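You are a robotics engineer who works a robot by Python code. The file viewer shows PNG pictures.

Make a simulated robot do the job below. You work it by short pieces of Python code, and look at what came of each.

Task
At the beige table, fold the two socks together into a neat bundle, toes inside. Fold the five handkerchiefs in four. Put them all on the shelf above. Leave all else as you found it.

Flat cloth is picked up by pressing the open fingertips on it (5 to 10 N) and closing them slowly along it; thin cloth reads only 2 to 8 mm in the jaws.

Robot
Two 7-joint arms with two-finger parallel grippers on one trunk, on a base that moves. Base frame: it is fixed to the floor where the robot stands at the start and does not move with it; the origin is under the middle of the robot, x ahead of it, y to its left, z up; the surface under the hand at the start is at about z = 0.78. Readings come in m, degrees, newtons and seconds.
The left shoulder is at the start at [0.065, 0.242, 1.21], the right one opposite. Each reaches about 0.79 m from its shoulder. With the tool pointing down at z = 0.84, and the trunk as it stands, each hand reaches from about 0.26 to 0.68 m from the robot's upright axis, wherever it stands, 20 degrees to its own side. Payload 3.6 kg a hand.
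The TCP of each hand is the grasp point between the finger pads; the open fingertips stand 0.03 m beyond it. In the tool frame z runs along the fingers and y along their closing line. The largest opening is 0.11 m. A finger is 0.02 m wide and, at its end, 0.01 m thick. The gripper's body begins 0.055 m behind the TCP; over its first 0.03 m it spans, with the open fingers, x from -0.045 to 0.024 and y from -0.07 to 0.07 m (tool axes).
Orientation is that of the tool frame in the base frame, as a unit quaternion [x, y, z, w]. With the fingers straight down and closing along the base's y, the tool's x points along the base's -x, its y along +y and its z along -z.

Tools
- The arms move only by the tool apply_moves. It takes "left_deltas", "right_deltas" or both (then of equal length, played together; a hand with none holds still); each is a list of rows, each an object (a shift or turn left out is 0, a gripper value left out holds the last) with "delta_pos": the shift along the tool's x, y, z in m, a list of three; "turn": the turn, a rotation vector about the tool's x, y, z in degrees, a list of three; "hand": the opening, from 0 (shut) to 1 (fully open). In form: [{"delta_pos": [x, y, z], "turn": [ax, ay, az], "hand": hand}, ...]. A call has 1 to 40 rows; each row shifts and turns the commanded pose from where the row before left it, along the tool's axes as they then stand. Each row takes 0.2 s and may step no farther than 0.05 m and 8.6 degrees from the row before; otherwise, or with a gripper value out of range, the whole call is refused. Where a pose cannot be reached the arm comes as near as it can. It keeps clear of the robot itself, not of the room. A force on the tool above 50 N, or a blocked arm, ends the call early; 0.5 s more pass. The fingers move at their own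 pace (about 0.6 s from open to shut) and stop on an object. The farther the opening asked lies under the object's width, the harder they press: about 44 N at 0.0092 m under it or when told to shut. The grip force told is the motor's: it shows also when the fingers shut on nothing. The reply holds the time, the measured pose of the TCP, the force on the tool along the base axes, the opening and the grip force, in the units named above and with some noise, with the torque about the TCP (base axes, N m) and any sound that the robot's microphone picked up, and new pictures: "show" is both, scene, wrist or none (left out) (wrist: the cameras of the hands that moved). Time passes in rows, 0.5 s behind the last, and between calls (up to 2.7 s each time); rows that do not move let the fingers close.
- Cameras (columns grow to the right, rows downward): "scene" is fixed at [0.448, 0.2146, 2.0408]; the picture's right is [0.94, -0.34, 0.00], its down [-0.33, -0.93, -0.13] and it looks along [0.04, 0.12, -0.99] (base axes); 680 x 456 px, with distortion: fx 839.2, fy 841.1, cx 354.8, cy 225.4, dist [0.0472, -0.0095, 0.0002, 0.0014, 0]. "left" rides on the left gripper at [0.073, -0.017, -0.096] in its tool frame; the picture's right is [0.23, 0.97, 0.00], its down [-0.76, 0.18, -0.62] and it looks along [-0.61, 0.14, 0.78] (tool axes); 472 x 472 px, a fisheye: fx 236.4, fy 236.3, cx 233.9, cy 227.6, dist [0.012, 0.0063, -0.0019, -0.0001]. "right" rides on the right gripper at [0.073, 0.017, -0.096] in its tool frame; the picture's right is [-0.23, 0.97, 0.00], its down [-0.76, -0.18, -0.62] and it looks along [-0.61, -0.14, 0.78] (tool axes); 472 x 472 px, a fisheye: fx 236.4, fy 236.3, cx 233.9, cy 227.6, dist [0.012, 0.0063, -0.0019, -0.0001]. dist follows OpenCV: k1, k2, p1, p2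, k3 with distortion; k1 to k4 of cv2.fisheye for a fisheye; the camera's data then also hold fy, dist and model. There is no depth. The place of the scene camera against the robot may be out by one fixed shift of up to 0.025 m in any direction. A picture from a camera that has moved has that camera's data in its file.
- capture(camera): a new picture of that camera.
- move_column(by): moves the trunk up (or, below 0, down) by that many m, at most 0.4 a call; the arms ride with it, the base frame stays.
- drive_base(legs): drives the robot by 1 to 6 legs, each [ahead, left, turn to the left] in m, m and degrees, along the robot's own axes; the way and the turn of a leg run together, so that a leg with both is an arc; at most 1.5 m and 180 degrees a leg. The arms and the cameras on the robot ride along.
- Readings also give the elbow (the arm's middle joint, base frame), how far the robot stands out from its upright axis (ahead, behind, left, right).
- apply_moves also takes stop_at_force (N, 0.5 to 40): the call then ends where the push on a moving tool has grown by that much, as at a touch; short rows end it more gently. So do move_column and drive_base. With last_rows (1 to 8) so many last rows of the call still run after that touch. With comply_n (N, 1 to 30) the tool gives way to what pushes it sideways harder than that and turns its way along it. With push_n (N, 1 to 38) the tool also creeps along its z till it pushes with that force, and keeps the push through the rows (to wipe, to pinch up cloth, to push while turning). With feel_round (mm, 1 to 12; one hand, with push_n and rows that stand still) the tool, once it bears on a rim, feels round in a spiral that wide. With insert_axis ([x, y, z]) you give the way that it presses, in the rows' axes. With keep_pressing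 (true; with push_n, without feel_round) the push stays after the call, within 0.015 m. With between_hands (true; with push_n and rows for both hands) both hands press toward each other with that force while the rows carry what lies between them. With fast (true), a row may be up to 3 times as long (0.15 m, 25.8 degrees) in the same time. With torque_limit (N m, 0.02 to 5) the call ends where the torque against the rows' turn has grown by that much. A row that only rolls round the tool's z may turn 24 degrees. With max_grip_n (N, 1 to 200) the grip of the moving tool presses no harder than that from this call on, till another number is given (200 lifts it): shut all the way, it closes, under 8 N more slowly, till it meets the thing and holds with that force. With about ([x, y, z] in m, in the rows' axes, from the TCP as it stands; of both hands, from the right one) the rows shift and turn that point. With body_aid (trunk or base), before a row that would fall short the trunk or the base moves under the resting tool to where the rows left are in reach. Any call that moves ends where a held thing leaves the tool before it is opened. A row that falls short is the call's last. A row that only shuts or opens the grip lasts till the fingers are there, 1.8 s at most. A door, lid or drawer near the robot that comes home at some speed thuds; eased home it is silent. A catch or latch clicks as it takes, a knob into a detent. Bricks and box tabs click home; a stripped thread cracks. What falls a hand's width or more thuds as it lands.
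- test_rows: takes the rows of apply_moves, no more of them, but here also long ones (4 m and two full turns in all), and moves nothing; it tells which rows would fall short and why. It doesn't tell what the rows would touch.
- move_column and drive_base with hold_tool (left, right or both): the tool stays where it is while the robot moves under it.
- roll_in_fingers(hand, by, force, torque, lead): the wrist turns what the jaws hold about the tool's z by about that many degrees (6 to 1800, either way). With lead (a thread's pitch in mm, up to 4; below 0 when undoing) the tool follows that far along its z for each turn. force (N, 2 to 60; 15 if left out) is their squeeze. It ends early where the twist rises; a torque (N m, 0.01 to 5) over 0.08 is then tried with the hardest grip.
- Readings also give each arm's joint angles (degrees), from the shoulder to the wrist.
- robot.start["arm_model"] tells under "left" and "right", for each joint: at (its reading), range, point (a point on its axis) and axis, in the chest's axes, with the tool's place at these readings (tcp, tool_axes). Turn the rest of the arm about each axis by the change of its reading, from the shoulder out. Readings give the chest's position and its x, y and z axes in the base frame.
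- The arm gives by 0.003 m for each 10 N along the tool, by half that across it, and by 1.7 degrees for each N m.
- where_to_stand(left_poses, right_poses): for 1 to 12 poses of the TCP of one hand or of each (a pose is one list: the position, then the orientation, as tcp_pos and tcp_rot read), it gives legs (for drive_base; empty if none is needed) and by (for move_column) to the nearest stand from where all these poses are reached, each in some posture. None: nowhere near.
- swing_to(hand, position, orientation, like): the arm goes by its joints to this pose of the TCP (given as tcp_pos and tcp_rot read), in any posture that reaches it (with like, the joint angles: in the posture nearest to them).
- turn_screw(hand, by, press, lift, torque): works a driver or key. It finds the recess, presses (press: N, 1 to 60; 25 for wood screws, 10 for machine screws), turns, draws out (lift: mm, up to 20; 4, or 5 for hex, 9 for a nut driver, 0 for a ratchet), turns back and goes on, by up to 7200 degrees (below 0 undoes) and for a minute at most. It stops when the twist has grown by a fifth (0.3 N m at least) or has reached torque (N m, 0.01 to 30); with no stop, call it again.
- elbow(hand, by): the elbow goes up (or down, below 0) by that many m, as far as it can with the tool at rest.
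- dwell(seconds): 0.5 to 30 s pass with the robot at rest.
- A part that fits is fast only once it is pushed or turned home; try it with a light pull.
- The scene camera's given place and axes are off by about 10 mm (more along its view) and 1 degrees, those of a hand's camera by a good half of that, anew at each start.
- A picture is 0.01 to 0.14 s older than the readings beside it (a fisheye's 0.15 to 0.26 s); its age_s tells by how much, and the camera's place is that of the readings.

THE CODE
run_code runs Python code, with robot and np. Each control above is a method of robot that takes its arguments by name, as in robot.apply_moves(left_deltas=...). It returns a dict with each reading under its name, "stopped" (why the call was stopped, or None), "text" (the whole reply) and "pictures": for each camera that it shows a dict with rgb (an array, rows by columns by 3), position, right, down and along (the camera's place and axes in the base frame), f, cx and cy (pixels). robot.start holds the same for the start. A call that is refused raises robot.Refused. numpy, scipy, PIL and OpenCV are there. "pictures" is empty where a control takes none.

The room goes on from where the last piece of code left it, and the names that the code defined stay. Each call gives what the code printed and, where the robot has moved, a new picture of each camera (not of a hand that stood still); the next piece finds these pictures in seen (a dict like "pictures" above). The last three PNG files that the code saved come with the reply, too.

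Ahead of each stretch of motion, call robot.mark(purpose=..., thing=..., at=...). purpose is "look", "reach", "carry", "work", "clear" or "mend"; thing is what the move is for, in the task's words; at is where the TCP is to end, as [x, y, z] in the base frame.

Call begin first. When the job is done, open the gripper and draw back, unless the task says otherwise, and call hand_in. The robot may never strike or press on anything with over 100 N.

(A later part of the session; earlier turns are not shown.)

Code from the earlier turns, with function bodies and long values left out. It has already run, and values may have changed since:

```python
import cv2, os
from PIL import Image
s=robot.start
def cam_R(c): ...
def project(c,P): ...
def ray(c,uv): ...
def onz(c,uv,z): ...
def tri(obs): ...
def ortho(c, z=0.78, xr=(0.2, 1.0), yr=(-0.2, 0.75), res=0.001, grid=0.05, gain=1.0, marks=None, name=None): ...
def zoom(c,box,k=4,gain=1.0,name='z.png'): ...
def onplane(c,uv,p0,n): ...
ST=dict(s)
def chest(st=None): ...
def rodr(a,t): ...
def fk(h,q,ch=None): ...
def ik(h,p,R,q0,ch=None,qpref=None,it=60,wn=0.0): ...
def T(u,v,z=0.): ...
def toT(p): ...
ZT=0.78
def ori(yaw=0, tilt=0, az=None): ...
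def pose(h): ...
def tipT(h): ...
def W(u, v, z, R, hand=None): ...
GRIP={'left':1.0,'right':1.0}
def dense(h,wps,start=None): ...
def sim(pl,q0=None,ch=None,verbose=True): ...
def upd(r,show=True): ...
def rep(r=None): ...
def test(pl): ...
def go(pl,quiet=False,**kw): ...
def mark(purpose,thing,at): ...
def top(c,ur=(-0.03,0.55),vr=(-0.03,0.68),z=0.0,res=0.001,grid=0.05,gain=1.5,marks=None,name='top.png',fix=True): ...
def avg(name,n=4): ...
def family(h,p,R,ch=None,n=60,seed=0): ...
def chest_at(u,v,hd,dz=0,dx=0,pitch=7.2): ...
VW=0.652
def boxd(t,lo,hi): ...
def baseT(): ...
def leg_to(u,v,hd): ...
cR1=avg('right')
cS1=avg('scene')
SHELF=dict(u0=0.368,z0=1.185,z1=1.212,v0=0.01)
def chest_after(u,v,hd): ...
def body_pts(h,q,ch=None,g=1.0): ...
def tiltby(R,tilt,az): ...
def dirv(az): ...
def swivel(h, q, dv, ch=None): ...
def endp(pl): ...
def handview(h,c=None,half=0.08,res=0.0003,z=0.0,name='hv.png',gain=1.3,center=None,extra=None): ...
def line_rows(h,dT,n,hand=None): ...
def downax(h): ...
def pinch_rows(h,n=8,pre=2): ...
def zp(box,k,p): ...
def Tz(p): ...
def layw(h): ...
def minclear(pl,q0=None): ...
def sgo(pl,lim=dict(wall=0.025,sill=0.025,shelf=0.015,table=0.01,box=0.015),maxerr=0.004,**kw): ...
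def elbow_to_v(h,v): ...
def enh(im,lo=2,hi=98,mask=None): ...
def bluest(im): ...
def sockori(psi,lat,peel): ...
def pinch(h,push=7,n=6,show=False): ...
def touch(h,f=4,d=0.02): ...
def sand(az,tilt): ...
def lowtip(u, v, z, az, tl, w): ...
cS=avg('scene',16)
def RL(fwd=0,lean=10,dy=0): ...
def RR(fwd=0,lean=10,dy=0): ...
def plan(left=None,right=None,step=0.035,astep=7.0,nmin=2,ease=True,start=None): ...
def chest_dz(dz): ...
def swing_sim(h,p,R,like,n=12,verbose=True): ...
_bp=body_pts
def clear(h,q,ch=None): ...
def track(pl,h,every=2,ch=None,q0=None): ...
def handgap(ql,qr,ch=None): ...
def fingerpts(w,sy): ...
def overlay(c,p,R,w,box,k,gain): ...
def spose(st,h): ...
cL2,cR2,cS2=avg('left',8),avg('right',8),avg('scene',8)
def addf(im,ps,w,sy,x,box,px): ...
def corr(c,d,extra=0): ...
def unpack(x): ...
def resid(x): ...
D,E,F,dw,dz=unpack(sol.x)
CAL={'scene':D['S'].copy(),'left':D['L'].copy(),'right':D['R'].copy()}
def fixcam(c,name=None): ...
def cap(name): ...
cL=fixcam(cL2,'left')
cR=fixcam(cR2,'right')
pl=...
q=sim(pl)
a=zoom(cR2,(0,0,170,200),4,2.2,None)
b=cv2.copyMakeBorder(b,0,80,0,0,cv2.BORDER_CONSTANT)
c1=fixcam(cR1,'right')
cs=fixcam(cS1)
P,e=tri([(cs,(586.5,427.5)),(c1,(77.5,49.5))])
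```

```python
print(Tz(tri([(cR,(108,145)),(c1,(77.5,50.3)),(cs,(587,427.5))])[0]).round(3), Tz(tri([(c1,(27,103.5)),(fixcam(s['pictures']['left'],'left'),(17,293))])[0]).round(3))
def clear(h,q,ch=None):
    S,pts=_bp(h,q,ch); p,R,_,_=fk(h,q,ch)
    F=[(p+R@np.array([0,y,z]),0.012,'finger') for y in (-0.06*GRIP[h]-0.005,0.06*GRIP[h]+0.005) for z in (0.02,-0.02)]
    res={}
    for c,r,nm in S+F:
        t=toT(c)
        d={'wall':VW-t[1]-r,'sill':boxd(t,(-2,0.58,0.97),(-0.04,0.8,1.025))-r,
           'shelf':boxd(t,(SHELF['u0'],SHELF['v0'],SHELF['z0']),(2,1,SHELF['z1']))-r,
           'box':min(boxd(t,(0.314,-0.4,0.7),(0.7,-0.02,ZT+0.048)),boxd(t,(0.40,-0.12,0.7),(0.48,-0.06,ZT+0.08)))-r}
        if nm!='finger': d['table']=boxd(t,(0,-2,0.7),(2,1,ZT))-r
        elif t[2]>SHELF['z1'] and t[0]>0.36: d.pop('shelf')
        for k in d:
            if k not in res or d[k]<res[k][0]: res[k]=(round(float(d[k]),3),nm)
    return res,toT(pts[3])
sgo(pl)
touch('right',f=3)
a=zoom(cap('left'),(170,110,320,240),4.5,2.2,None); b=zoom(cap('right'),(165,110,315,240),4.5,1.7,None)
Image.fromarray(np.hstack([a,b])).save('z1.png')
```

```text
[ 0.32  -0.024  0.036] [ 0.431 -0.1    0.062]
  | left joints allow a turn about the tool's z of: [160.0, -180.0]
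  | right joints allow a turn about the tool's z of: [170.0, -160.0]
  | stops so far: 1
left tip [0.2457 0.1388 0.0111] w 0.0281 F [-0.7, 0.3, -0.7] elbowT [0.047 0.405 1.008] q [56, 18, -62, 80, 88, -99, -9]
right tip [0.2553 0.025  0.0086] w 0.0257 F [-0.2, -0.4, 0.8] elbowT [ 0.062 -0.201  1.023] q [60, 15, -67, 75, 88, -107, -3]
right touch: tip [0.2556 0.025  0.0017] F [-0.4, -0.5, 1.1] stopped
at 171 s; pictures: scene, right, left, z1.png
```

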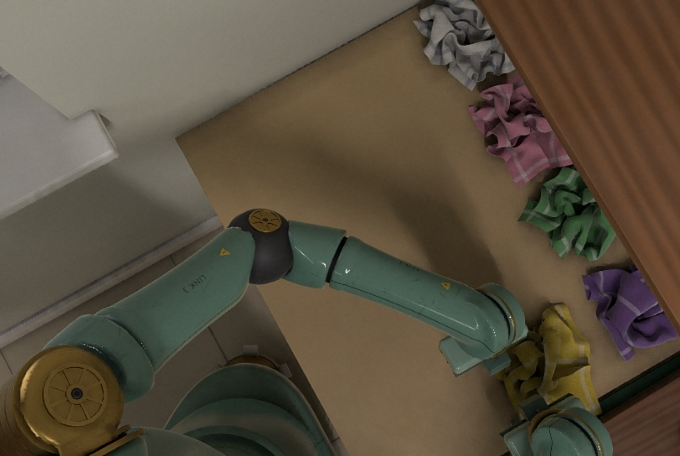

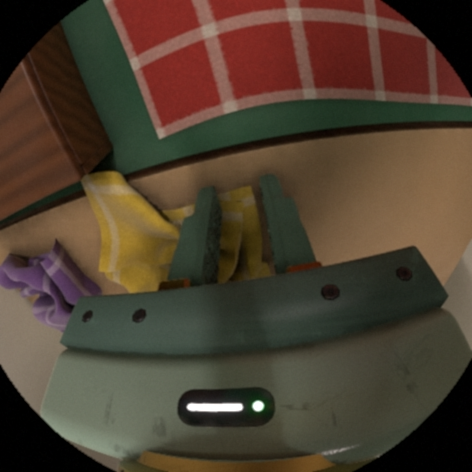

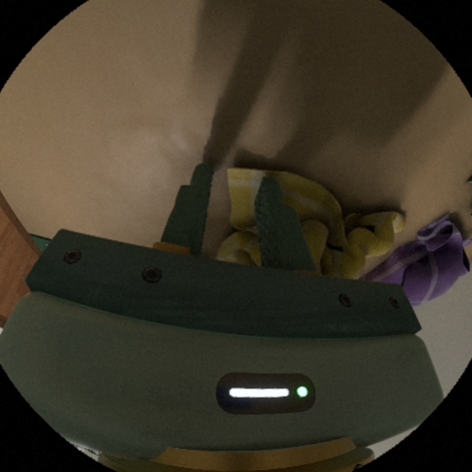

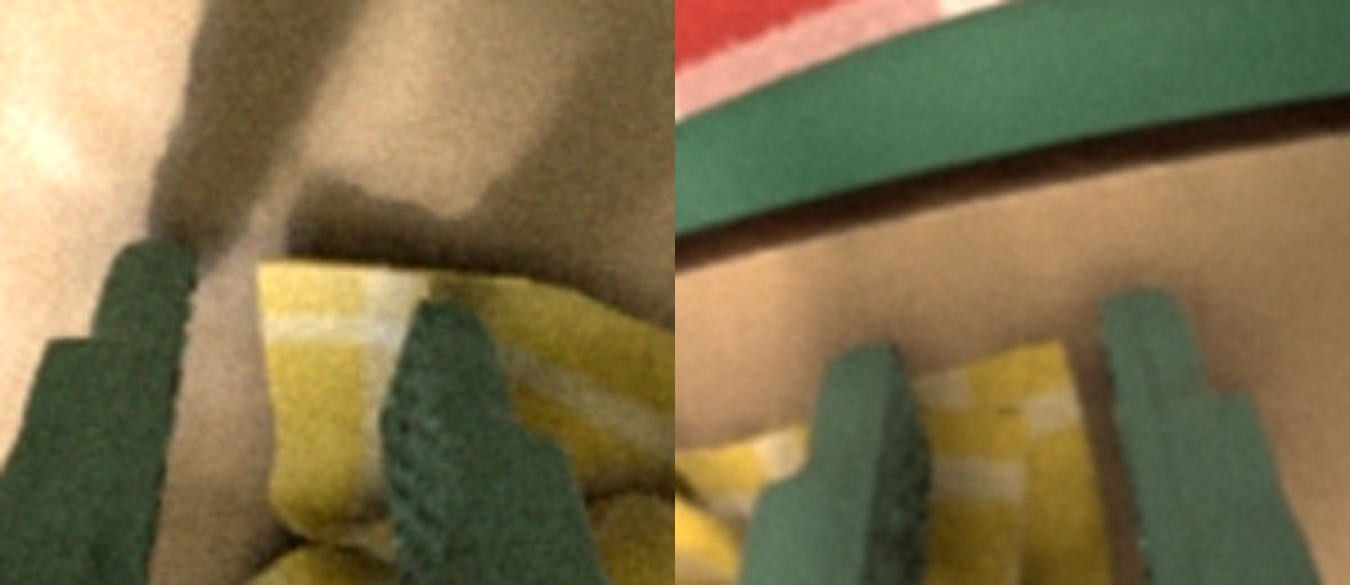

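```python
mark('mend','yellow handkerchief, fold lying on the right corner',W(0.255,0.025,0.002,RR(0,3))[0])
pl=plan(right=[W(0.252,0.025,0.016,RR(0,3)),W(0.238,0.025,0.014,RR(0,3)),W(0.238,0.025,0.0045,RR(0,3)),W(0.256,0.025,0.004,RR(0,3))],step=0.007)
sgo(pl,quiet=True)
mark('reach','yellow handkerchief (two near corners)',W(0.245,0.139,0.003,RL(0,14))[0])
touch('right',f=3,d=0.008); touch('left',f=3,d=0.012)
a=zoom(avg('left',3),(170,110,320,240),4.5,2.2,None); b=zoom(avg('right',3),(165,110,315,240),4.5,1.7,None)
Image.fromarray(np.hstack([a,b])).save('z1.png')
```

```text
right touch: tip [0.2555 0.0258 0.0014] F [0.1, -0.3, 1.3] stopped
left touch: tip [0.2457 0.1393 0.0045] F [-0.6, 0.3, 1.5] stopped
at 176 s; pictures: scene, left, z1.png
```

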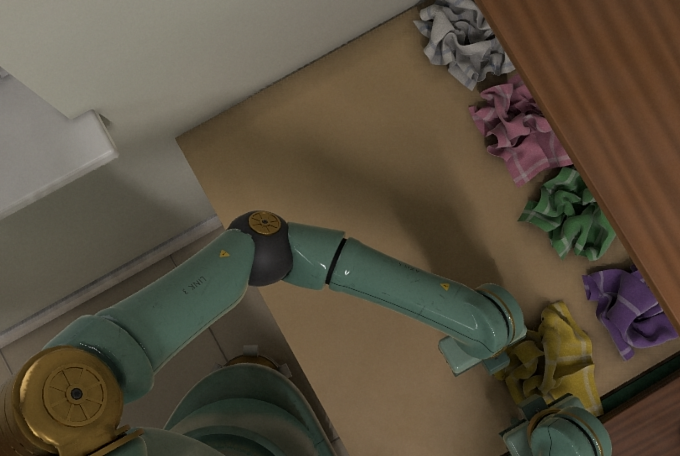

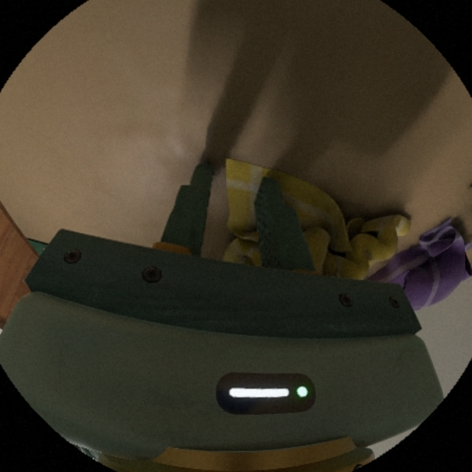

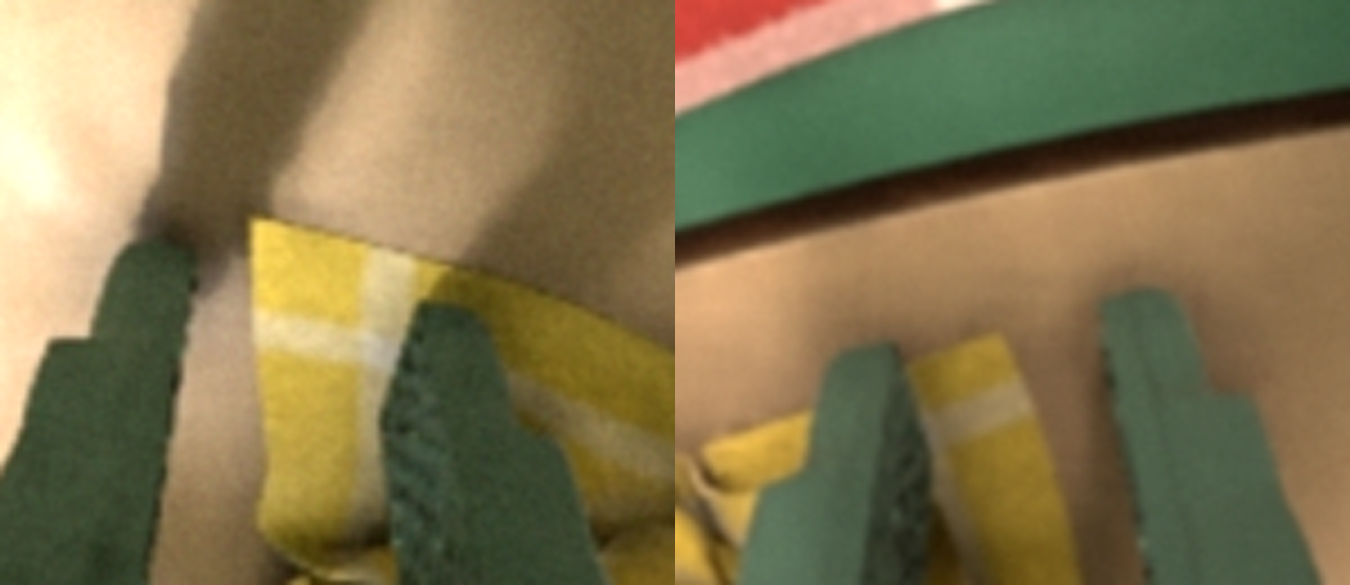

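```python
def pinch2(hs=('left','right'),dz=0.0013,n=5):
    kw={}
    for h in hs:
        g=GRIP[h]; d=np.array(downax(h))
        kw[h+'_deltas']=[{'delta_pos':[float(x) for x in d*dz]}]+[{'delta_pos':[float(x) for x in d*0.00003],'hand':float(g*(1-(i+1)/n))} for i in range(n)]+[{'hand':0.0}]
    t0=ST['time']; r=upd(robot.apply_moves(**kw),False)
    for h in hs:
        GRIP[h]=0.0; print(h,'pinch: w',ST[h+'_width'],'grip',ST[h+'_grasp_force'],'tip',Tz(pose(h)[0]+0.03*pose(h)[1][:,2]).round(4),'F',ST[h+'_force'],r['stopped'])
    print('took',round(ST['time']-t0,1)); return r
def fingers(name='z1.png',n=2):
    a=zoom(avg('left',n),(170,110,320,240),4.5,2.2,None); b=zoom(avg('right',n),(165,110,315,240),4.5,1.7,None)
    Image.fromarray(np.hstack([a,b])).save(name)
pinch2(); fingers()
```

```text
left pinch: w 0.0016 grip 43.7 tip [0.2454 0.1392 0.0045] F [-0.5, 0.3, 3.3] None
right pinch: w 0.0 grip 38.7 tip [0.2553 0.0259 0.0022] F [-1.2, -1.0, 5.8] None
took 2.8
at 179 s; pictures: scene, right, left, z1.png
```

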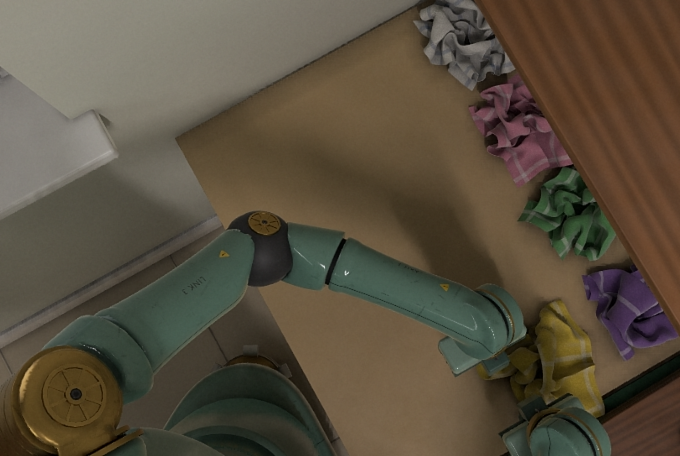

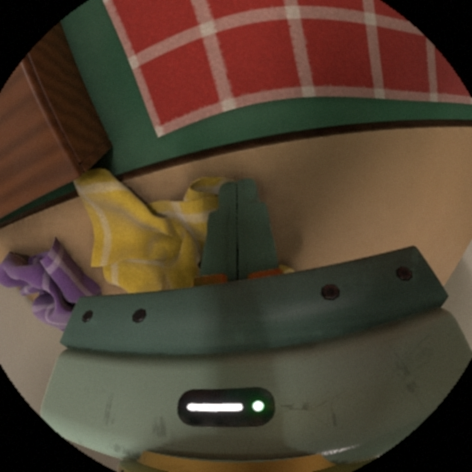

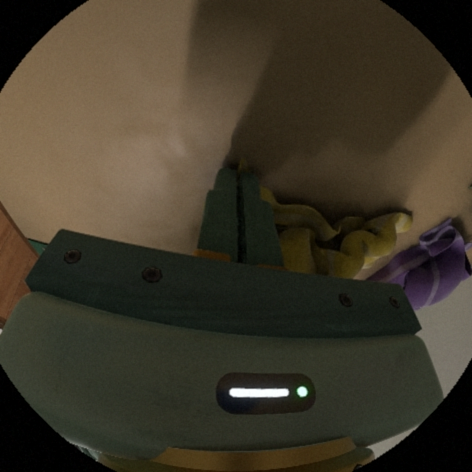

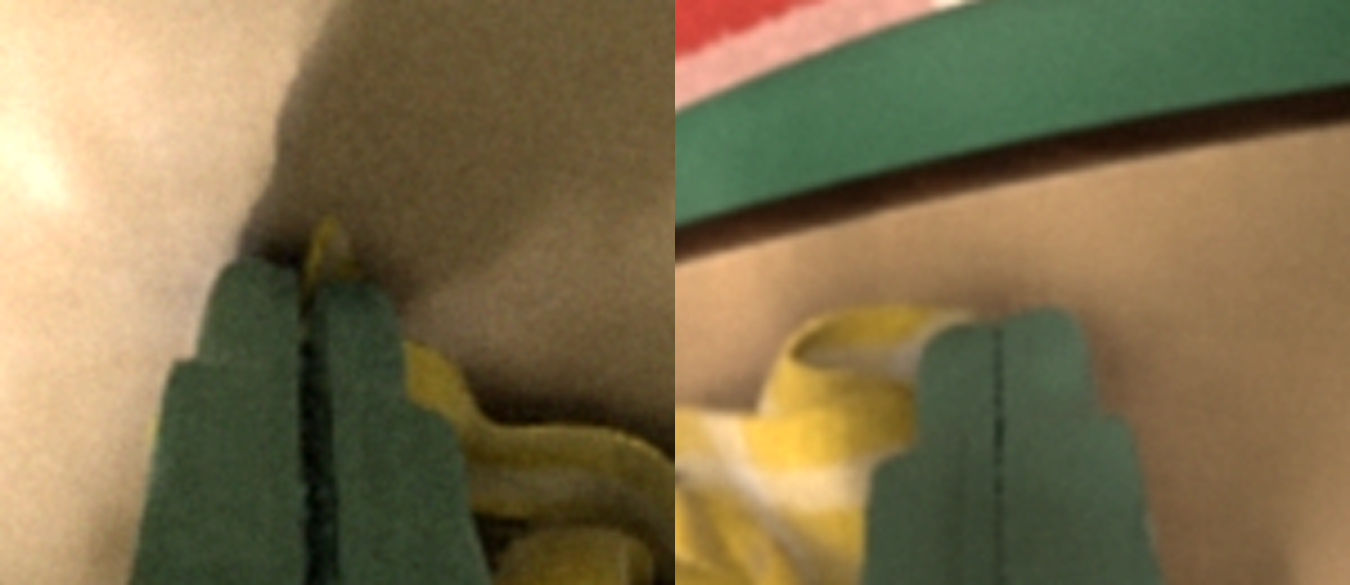

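```python
mark('mend','yellow handkerchief, right corner missed',W(0.264,0.032,0.002,RR(0,3))[0])
pl=plan(right=[W(0.2555,0.026,0.0065,RR(0,3),0.0),W(0.2595,0.0305,0.0065,RR(0,3),0.12),W(0.2635,0.0325,0.006,RR(0,3),0.23)],step=0.004)
sgo(pl,quiet=True); touch('right',f=3,d=0.01); fingers()
```

```text
right touch: tip [0.2635 0.0325 0.0017] F [0.1, -0.1, 2.1] stopped
at 182 s; pictures: scene, right, z1.png
```

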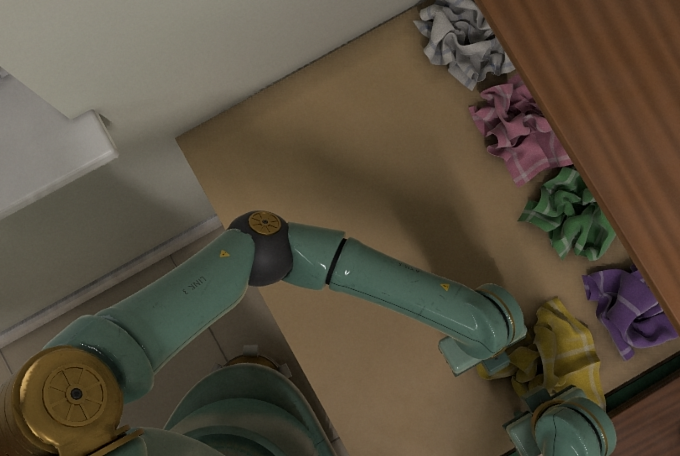

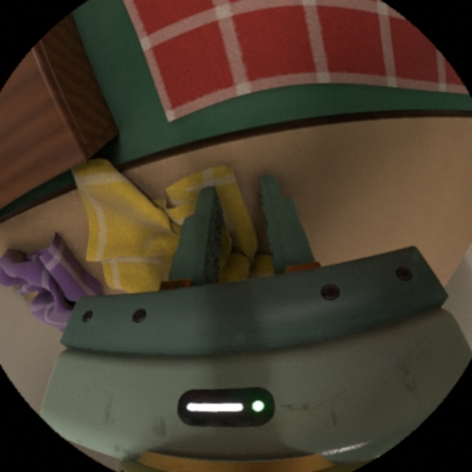

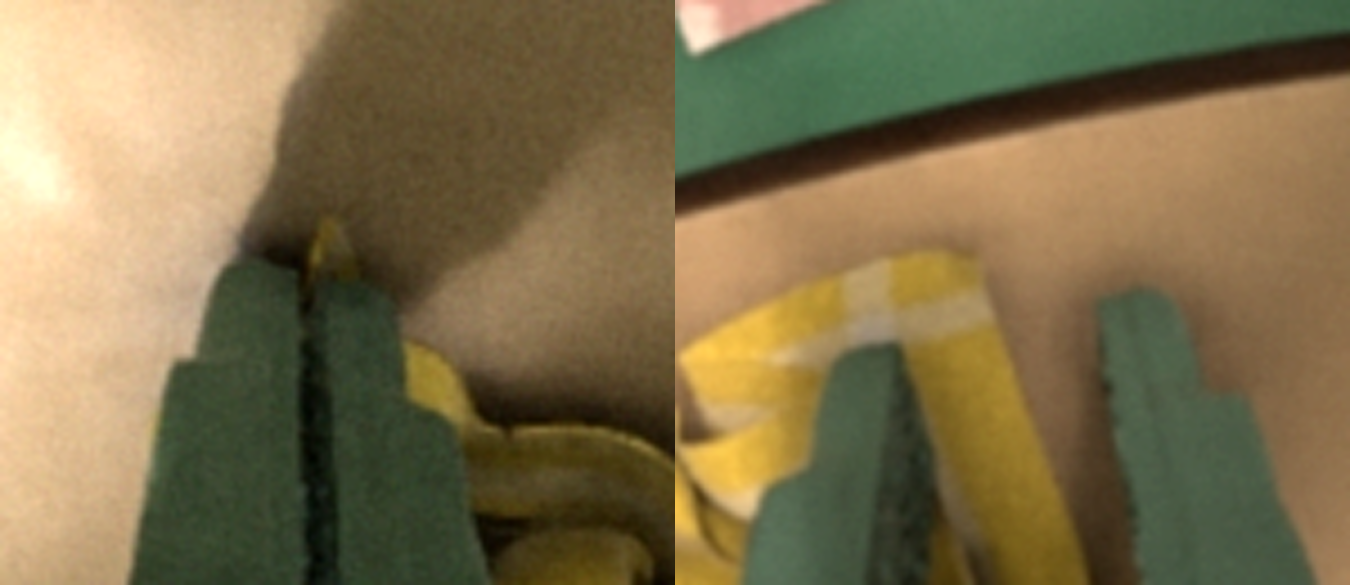

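```python
pl=plan(right=[W(0.2635,0.0325,0.012,RR(0,3)),W(0.2715,0.0255,0.012,RR(0,3)),W(0.2715,0.025,0.007,RR(0,3))],step=0.006)
sgo(pl,quiet=True); touch('right',f=3,d=0.01); fingers()
```

```text
right touch: tip [0.2719 0.0245 0.0019] F [-0.2, -0.5, 2.2] stopped
at 185 s; pictures: scene, right, z1.png
```

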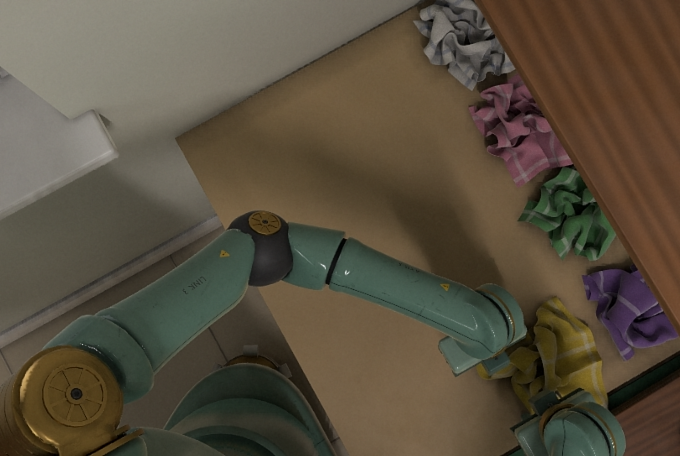

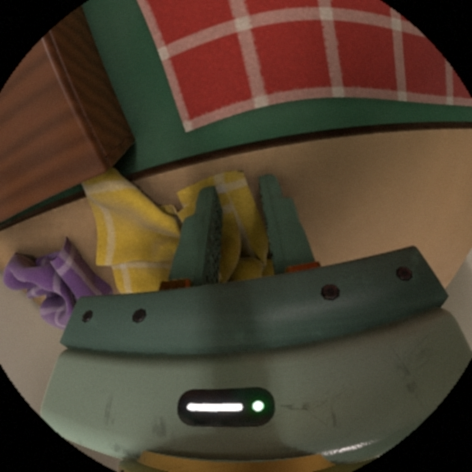

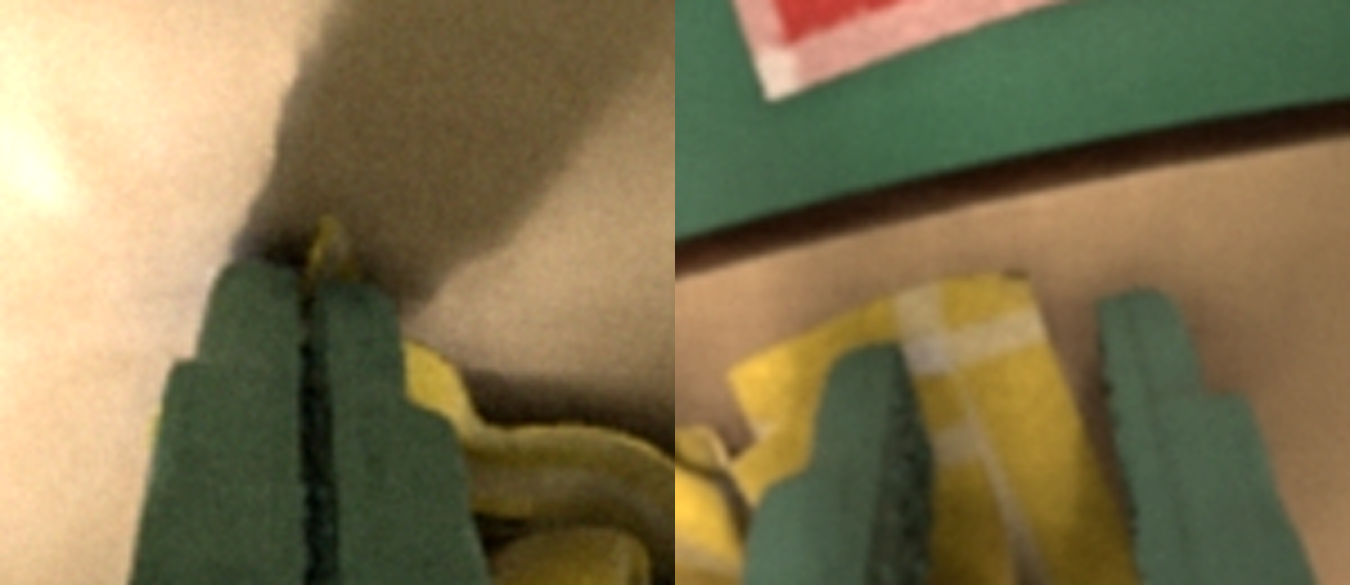

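```python
pl=plan(right=[W(0.2715,0.0245,0.012,RR(0,2)),W(0.2645,0.0235,0.012,RR(0,2)),W(0.2645,0.0235,0.007,RR(0,2))],step=0.006)
sgo(pl,quiet=True); touch('right',f=3,d=0.01); a=zoom(avg('right',2),(165,110,315,240),4.5,1.7,None)
pinch('right',push=7,n=4); b=zoom(avg('right',2),(165,110,315,240),4.5,1.7,None)
Image.fromarray(np.hstack([a,b])).save('z1.png')
```

```text
right touch: tip [0.265  0.0236 0.0014] F [-0.3, -0.4, 2.5] stopped
right pinch: w 0.0 grip 35.3 tip [0.2647 0.0239 0.0011] F [0.5, -1.5, 6.4] None
at 189 s; pictures: scene, right, z1.png
```

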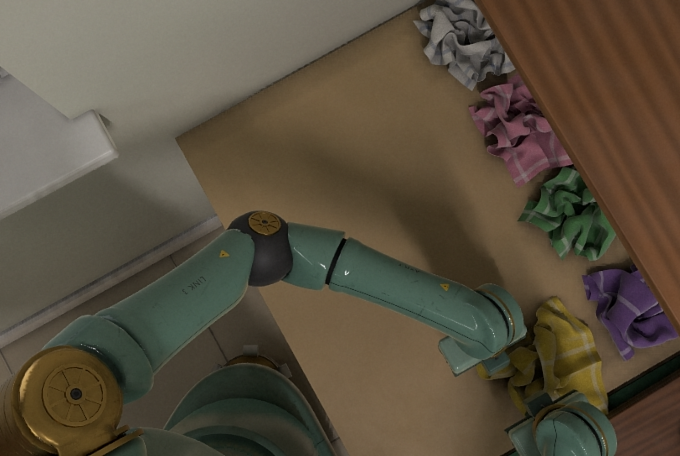

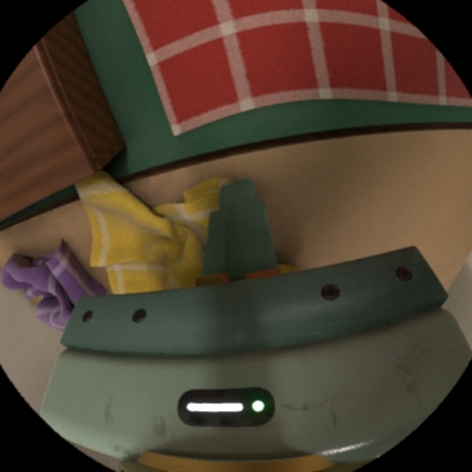

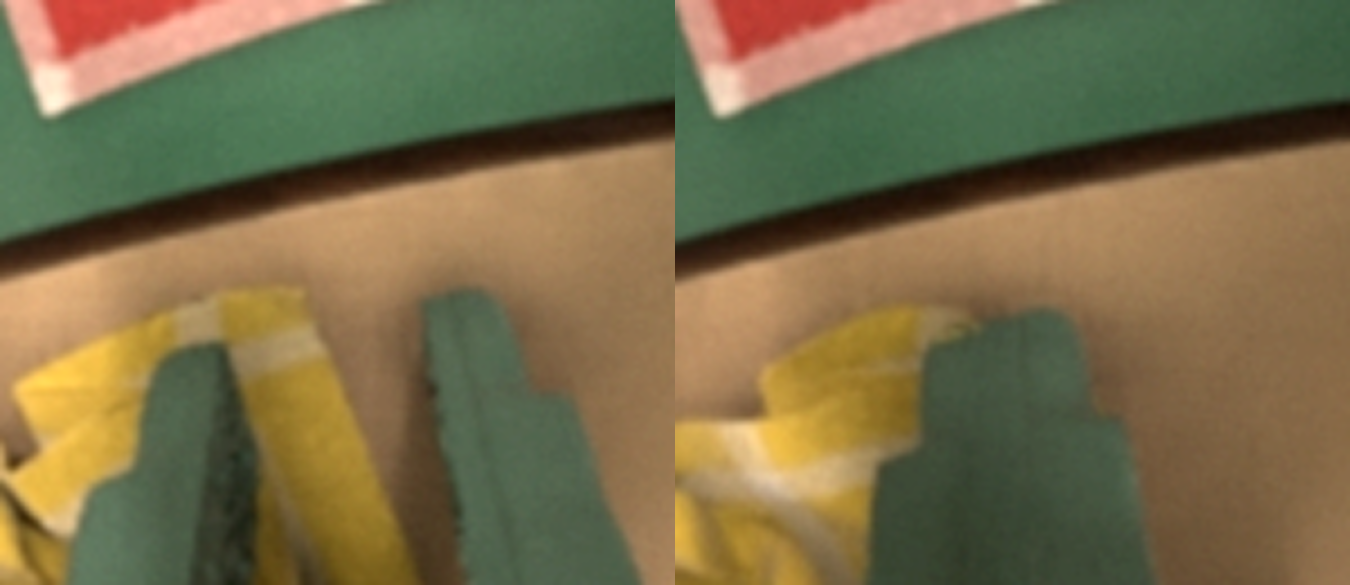

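```python
pl=plan(left=[W(0.243,0.145,0.03,RL(3,14)),W(0.232,0.185,0.085,RL(10,14))],step=0.02)
mark('work','yellow handkerchief: spread',pl['left']['p'][-1])
sgo(pl)
a=zoom(avg('left',2),(120,70,380,280),3,2.0,None); b=zoom(avg('right',2),(60,110,320,320),3,1.6,None)
Image.fromarray(np.hstack([a,b])).save('z1.png')
top(avg('scene',6),ur=(0.18,0.44),vr=(-0.04,0.26),res=0.0004,z=0.01,gain=1.9,grid=0.02,name='z2.png');
```

```text
| left joints allow a turn about the tool's z of: [170.0, -170.0]
  | stops so far: 1
left tip [0.2324 0.185  0.0856] w 0.0016 F [-0.6, -0.3, -0.5] elbowT [0.033 0.474 1.03 ] q [57, 31, -61, 104, 88, -103, 1]
right tip [0.2646 0.0242 0.0011] w 0.0 F [0.2, -1.3, 6.3] elbowT [ 0.064 -0.192  1.024] q [61, 13, -67, 71, 87, -106, -6]
at 191 s; pictures: scene, left, z1.png, z2.png
```

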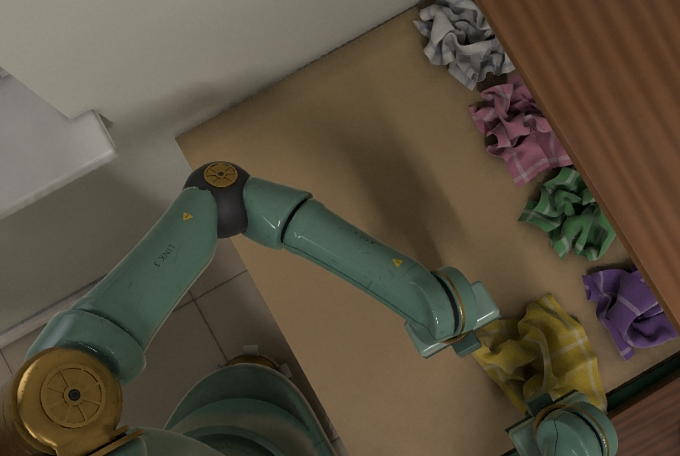

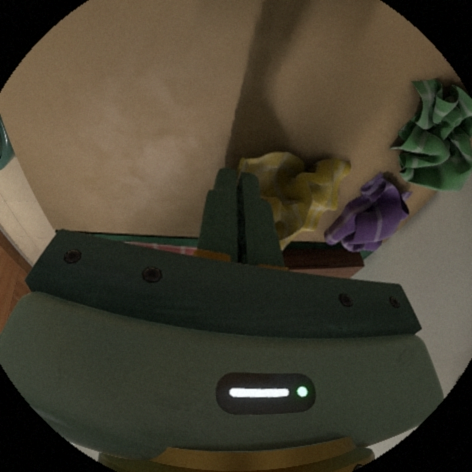

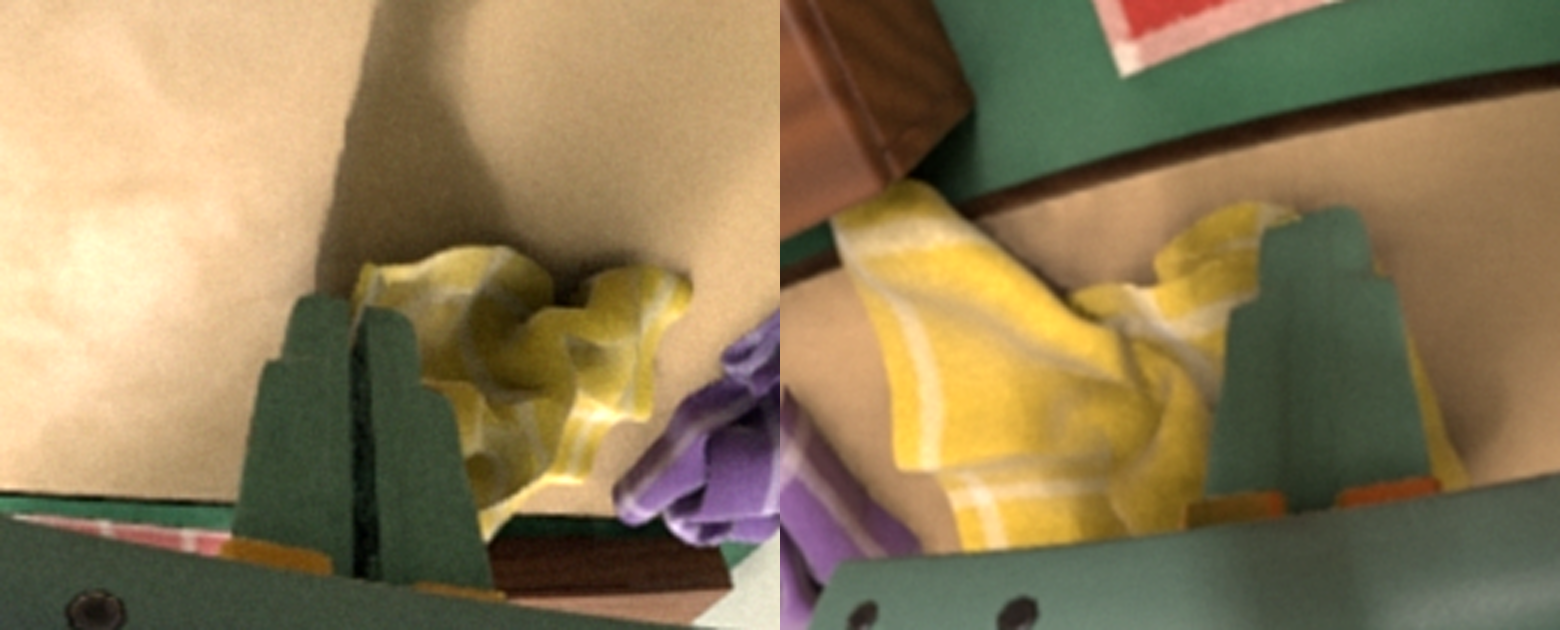

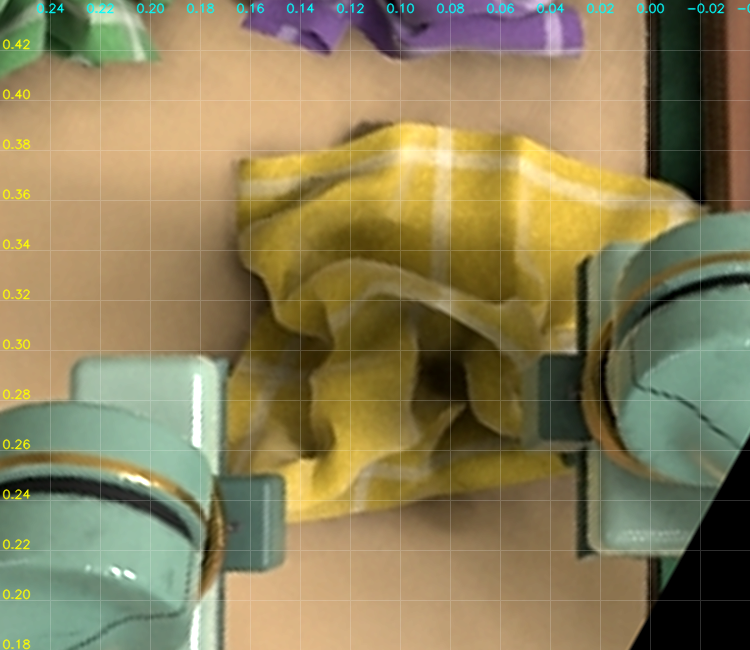

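```python
mark('mend','yellow handkerchief, right corner missed',W(0.265,0.03,0.002,RR(0,3))[0])
pl=plan(right=[W(0.2645,0.024,0.015,RR(0,2),0.0),W(0.262,0.026,0.04,RR(0,2),0.27)],step=0.015)
sgo(pl,quiet=True)
cR=avg('right',4); zoom(cR,(120,90,330,260),4.5,1.6,'z1.png')
top(cR,ur=(0.21,0.33),vr=(-0.02,0.10),res=0.0002,z=0.003,gain=1.4,grid=0.01,name='z2.png');
```

```text
at 192 s; pictures: scene, right, z1.png, z2.png
```

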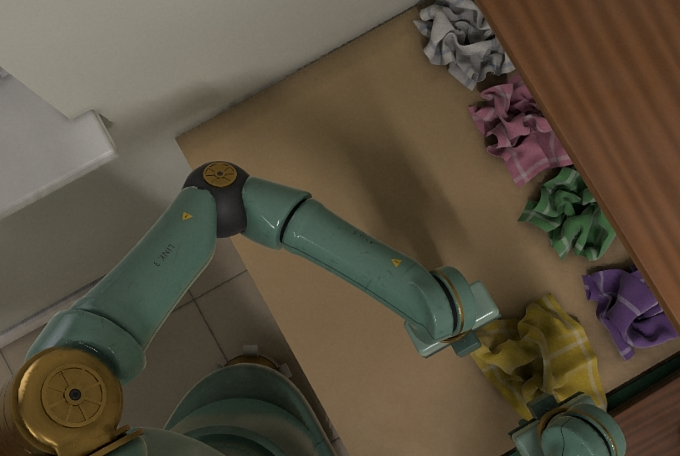

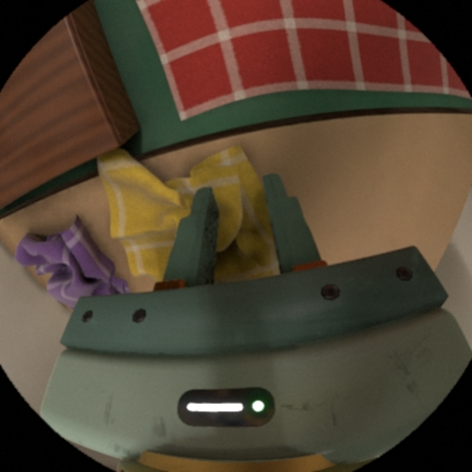

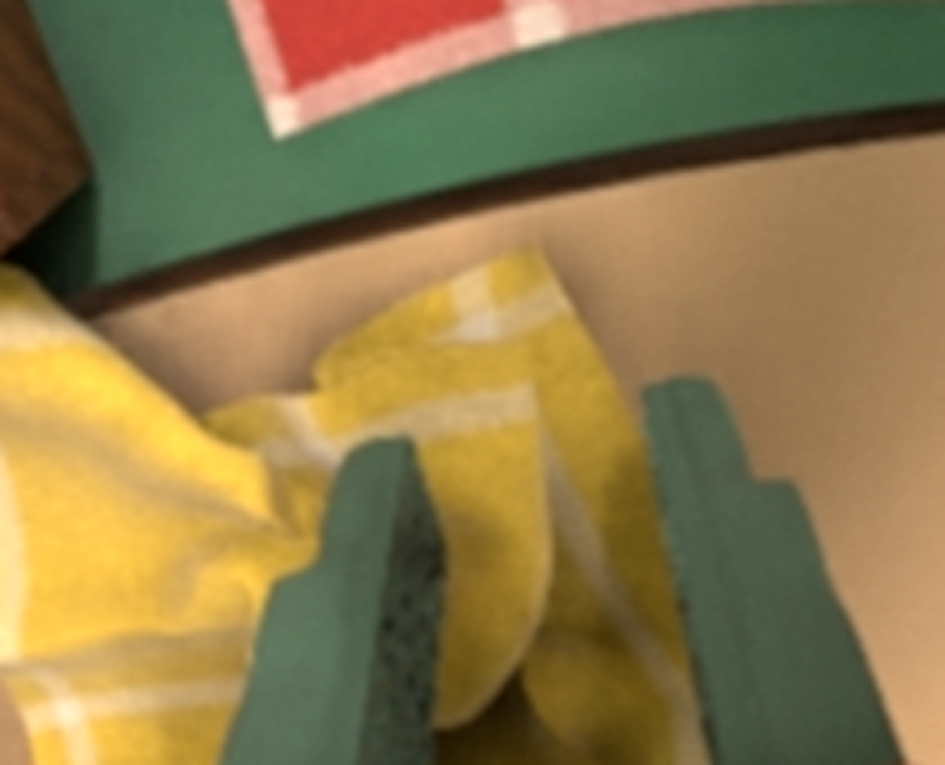

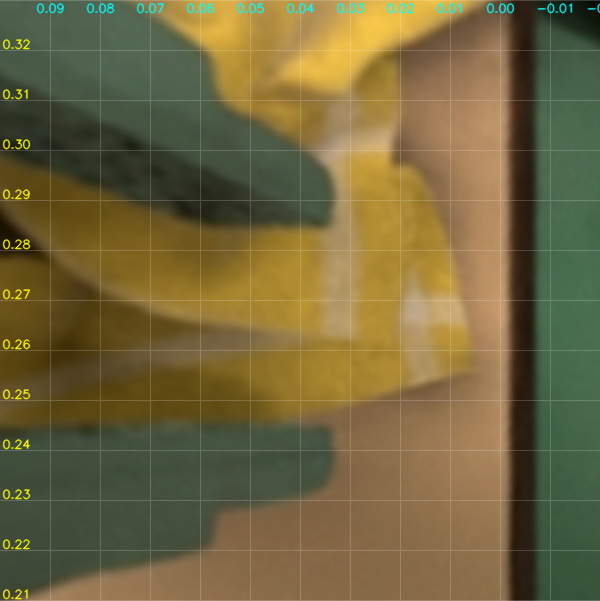

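```python
pl=plan(left=[W(0.255,0.19,0.18,RL(25,14)),W(0.27,0.23,0.305,RL(42,12))],right=[W(0.25,0.02,0.07,RR(3,20)),W(0.25,0.04,0.11,RR(5,50),0.35)],step=0.03)
track(pl,'left',3); sim(pl)
```

```text
0 [  57.   31.  -61.  104.   88. -102.    1.] [0.033 0.474 1.03 ] 0.057 0.106 0.0
3 [  61.   33.  -59.  112.   86. -105.    5.] [0.04  0.485 1.049] 0.055 0.095 0.0
6 [  67.   36.  -57.  120.   85. -109.   10.] [0.049 0.498 1.079] 0.06 0.082 0.0
9 [  73.   40.  -53.  126.   86. -112.   11.] [0.048 0.518 1.11 ] 0.065 0.062 0.0
left n 10 err 0.0001 q [  73.   41.  -52.  126.   87. -113.   11.] elbowT [0.047 0.522 1.114] {'wall': (0.058, 'upper'), 'sill': (0.055, 'upper'), 'shelf': (0.094, 'body'), 'box': (0.215, 'finger'), 'table': (0.15, 'body')}
right n 10 err 0.0000 q [ 45.  29. -41.  91. 107. -82. -35.] elbowT [-0.004 -0.283  0.988] {'wall': (0.579, 'fore'), 'sill': (0.563, 'body'), 'shelf': (0.126, 'fore'), 'box': (0.043, 'finger'), 'table': (0.109, 'cam')}
at 192 s; pictures: none, as the robot has not moved
```

```python
mark('work','yellow handkerchief: lift to shake out',W(0.27,0.23,0.305,RL(42,12))[0])
elbow_to_v('left',0.385)
pl=plan(left=[W(0.255,0.19,0.18,RL(25,14)),W(0.27,0.23,0.305,RL(42,12))],right=[W(0.245,0.02,0.07,RR(3,20)),W(0.245,0.04,0.11,RR(5,50),0.35)],step=0.03)
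sim(pl); sgo(pl)
def hangviews(name='z1.png'):
    global cR,cL,cS
    for _ in range(4): cap('scene')
    cR=cap('right'); cL=cap('left'); cS=cap('scene')
    a=zoom(cR,(100,60,380,290),3,1.6,None); b=zoom(cL,(120,20,400,250),3,2.0,None)
    Image.fromarray(np.hstack([a,b])).save(name)
hangviews(); zoom(cS,(420,220,620,420),4,1.9,'z2.png');
```

```text
elbow by -0.087 [-0.017  0.384  0.943]
  | stops so far: 1
left tip [0.2325 0.1853 0.0852] w 0.0016 F [-0.5, 0.4, -0.2] elbowT [-0.015  0.389  0.946] q [37, 13, -30, 104, 83, -133, -1]
right tip [0.2622 0.0257 0.0373] w 0.0294 F [-0.4, -0.5, 0.1] elbowT [ 0.071 -0.2    1.038] q [64, 14, -67, 76, 93, -112, 0]
left n 10 err 0.0002 q [  54.   20.  -26.  126.   91. -145.   10.] elbowT [0.043 0.429 1.013] {'wall': (0.151, 'upper'), 'sill': (0.101, 'upper'), 'shelf': (0.094, 'body'), 'box': (0.215, 'finger'), 'table': (0.095, 'upper')}
right n 10 err 0.0000 q [ 44.  29. -41.  93. 106. -82. -34.] elbowT [-0.007 -0.286  0.988] {'wall': (0.579, 'fore'), 'sill': (0.563, 'body'), 'shelf': (0.127, 'fore'), 'box': (0.043, 'finger'), 'table': (0.109, 'cam')}
  | left joints allow a turn about the tool's z of: [180.0, -160.0]
  | right joints allow a turn about the tool's z of: [250.0, -140.0]
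  | stops so far: 1
left tip [0.2692 0.2302 0.3052] w 0.0016 F [-0.7, 0.1, -0.4] elbowT [0.045 0.445 1.024] q [56, 23, -29, 127, 91, -141, 11]
right tip [0.2449 0.0397 0.1105] w 0.0374 F [0.2, 0.0, 0.3] elbowT [-0.007 -0.286  0.988] q [44, 30, -41, 93, 106, -82, -34]
at 197 s; pictures: scene, right, left, z1.png, z2.png
```

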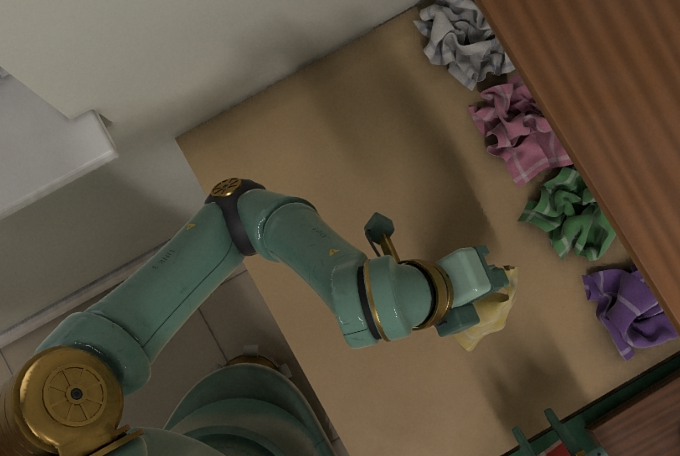

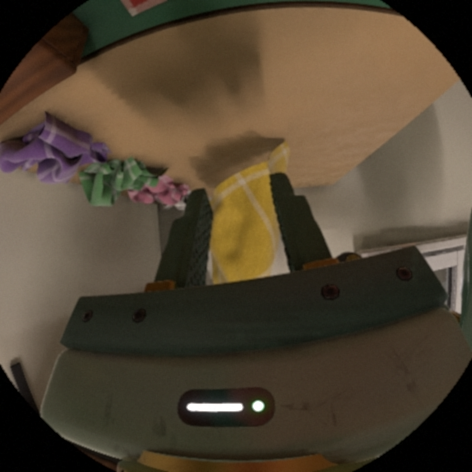

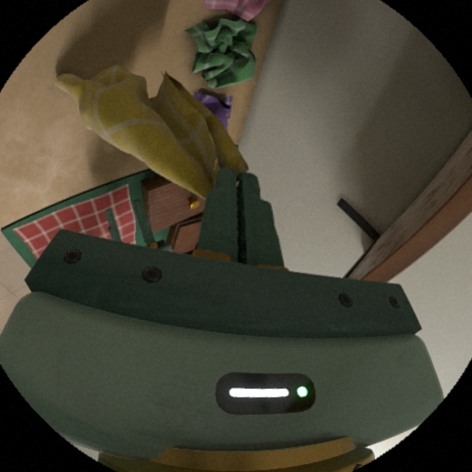

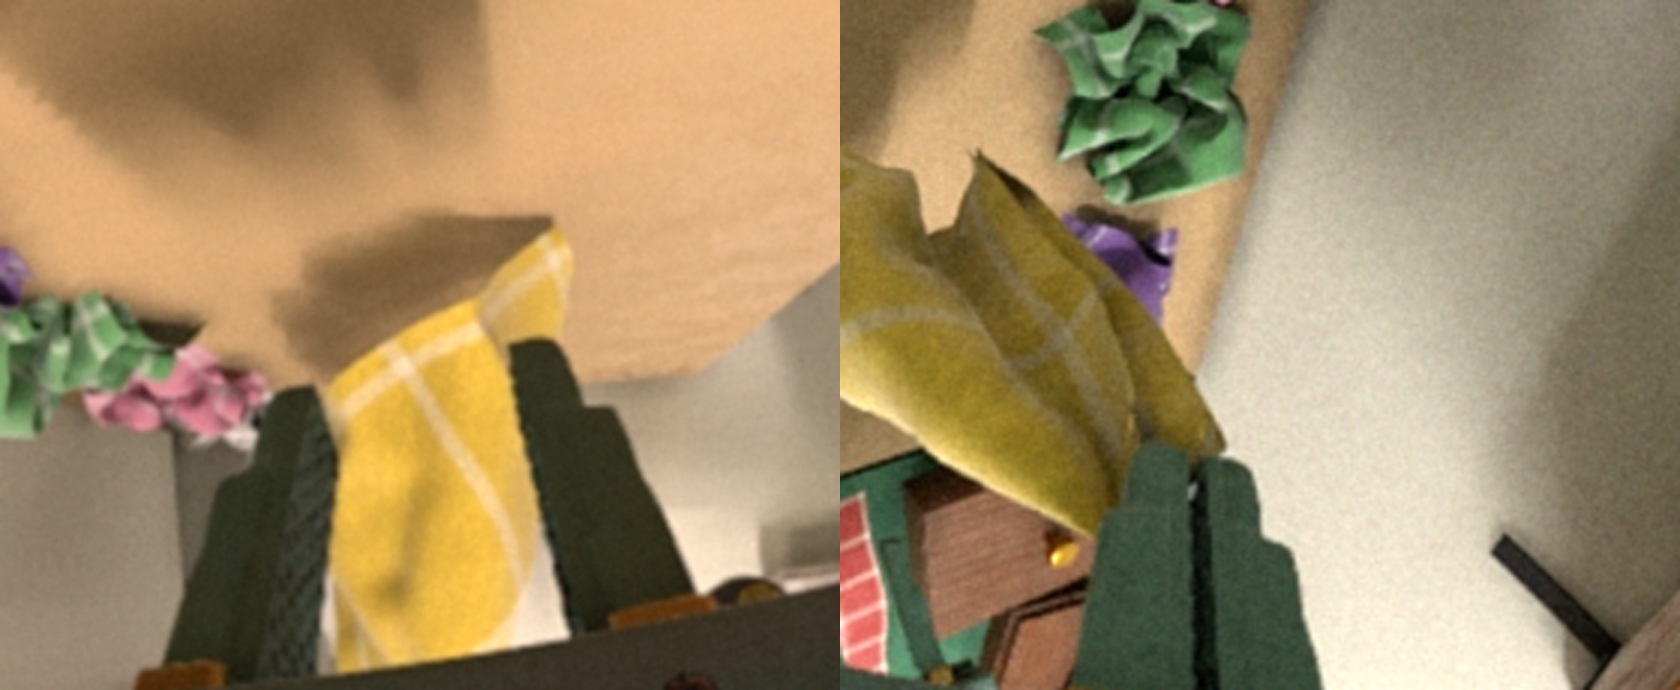

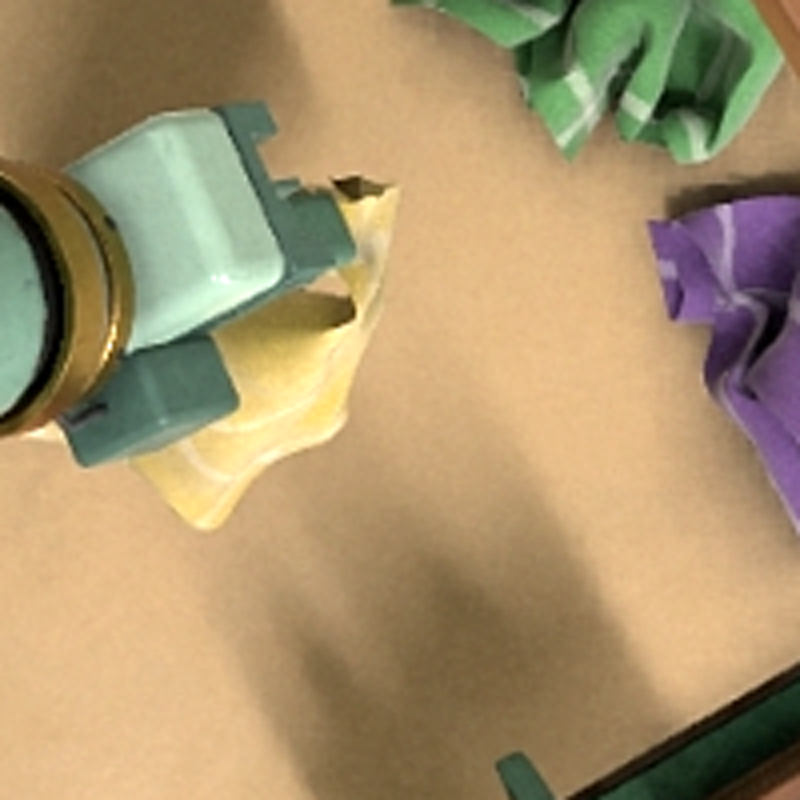

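```python
cL=avg('left',5); cS=avg('scene',5); cR=avg('right',4)
a=zoom(cL,(50,50,260,210),5,2.3,None); b=zoom(cS,(480,250,540,330),10,1.8,None)
Image.fromarray(np.hstack([a,b])).save('z1.png')
for ps in [(519.5,266.5),(503.5,264.5)]:
    P,e=tri([(cS,ps),(cL,(166,70.5))]); print(ps,Tz(P).round(3),np.round(e,4),project(cR,P).round())
print('bottom',Tz(tri([(cR,(285,136+7)),(cL,(57,78))])[0]).round(3))
```

```text
(519.5, 266.5) [0.353 0.22  0.031] [0.0011 0.0011] [177. 171.]
(503.5, 264.5) [0.324 0.236 0.088] [0.0023 0.0023] [201. 207.]
bottom [0.191 0.23  0.007]
at 200 s; pictures: z1.png
```

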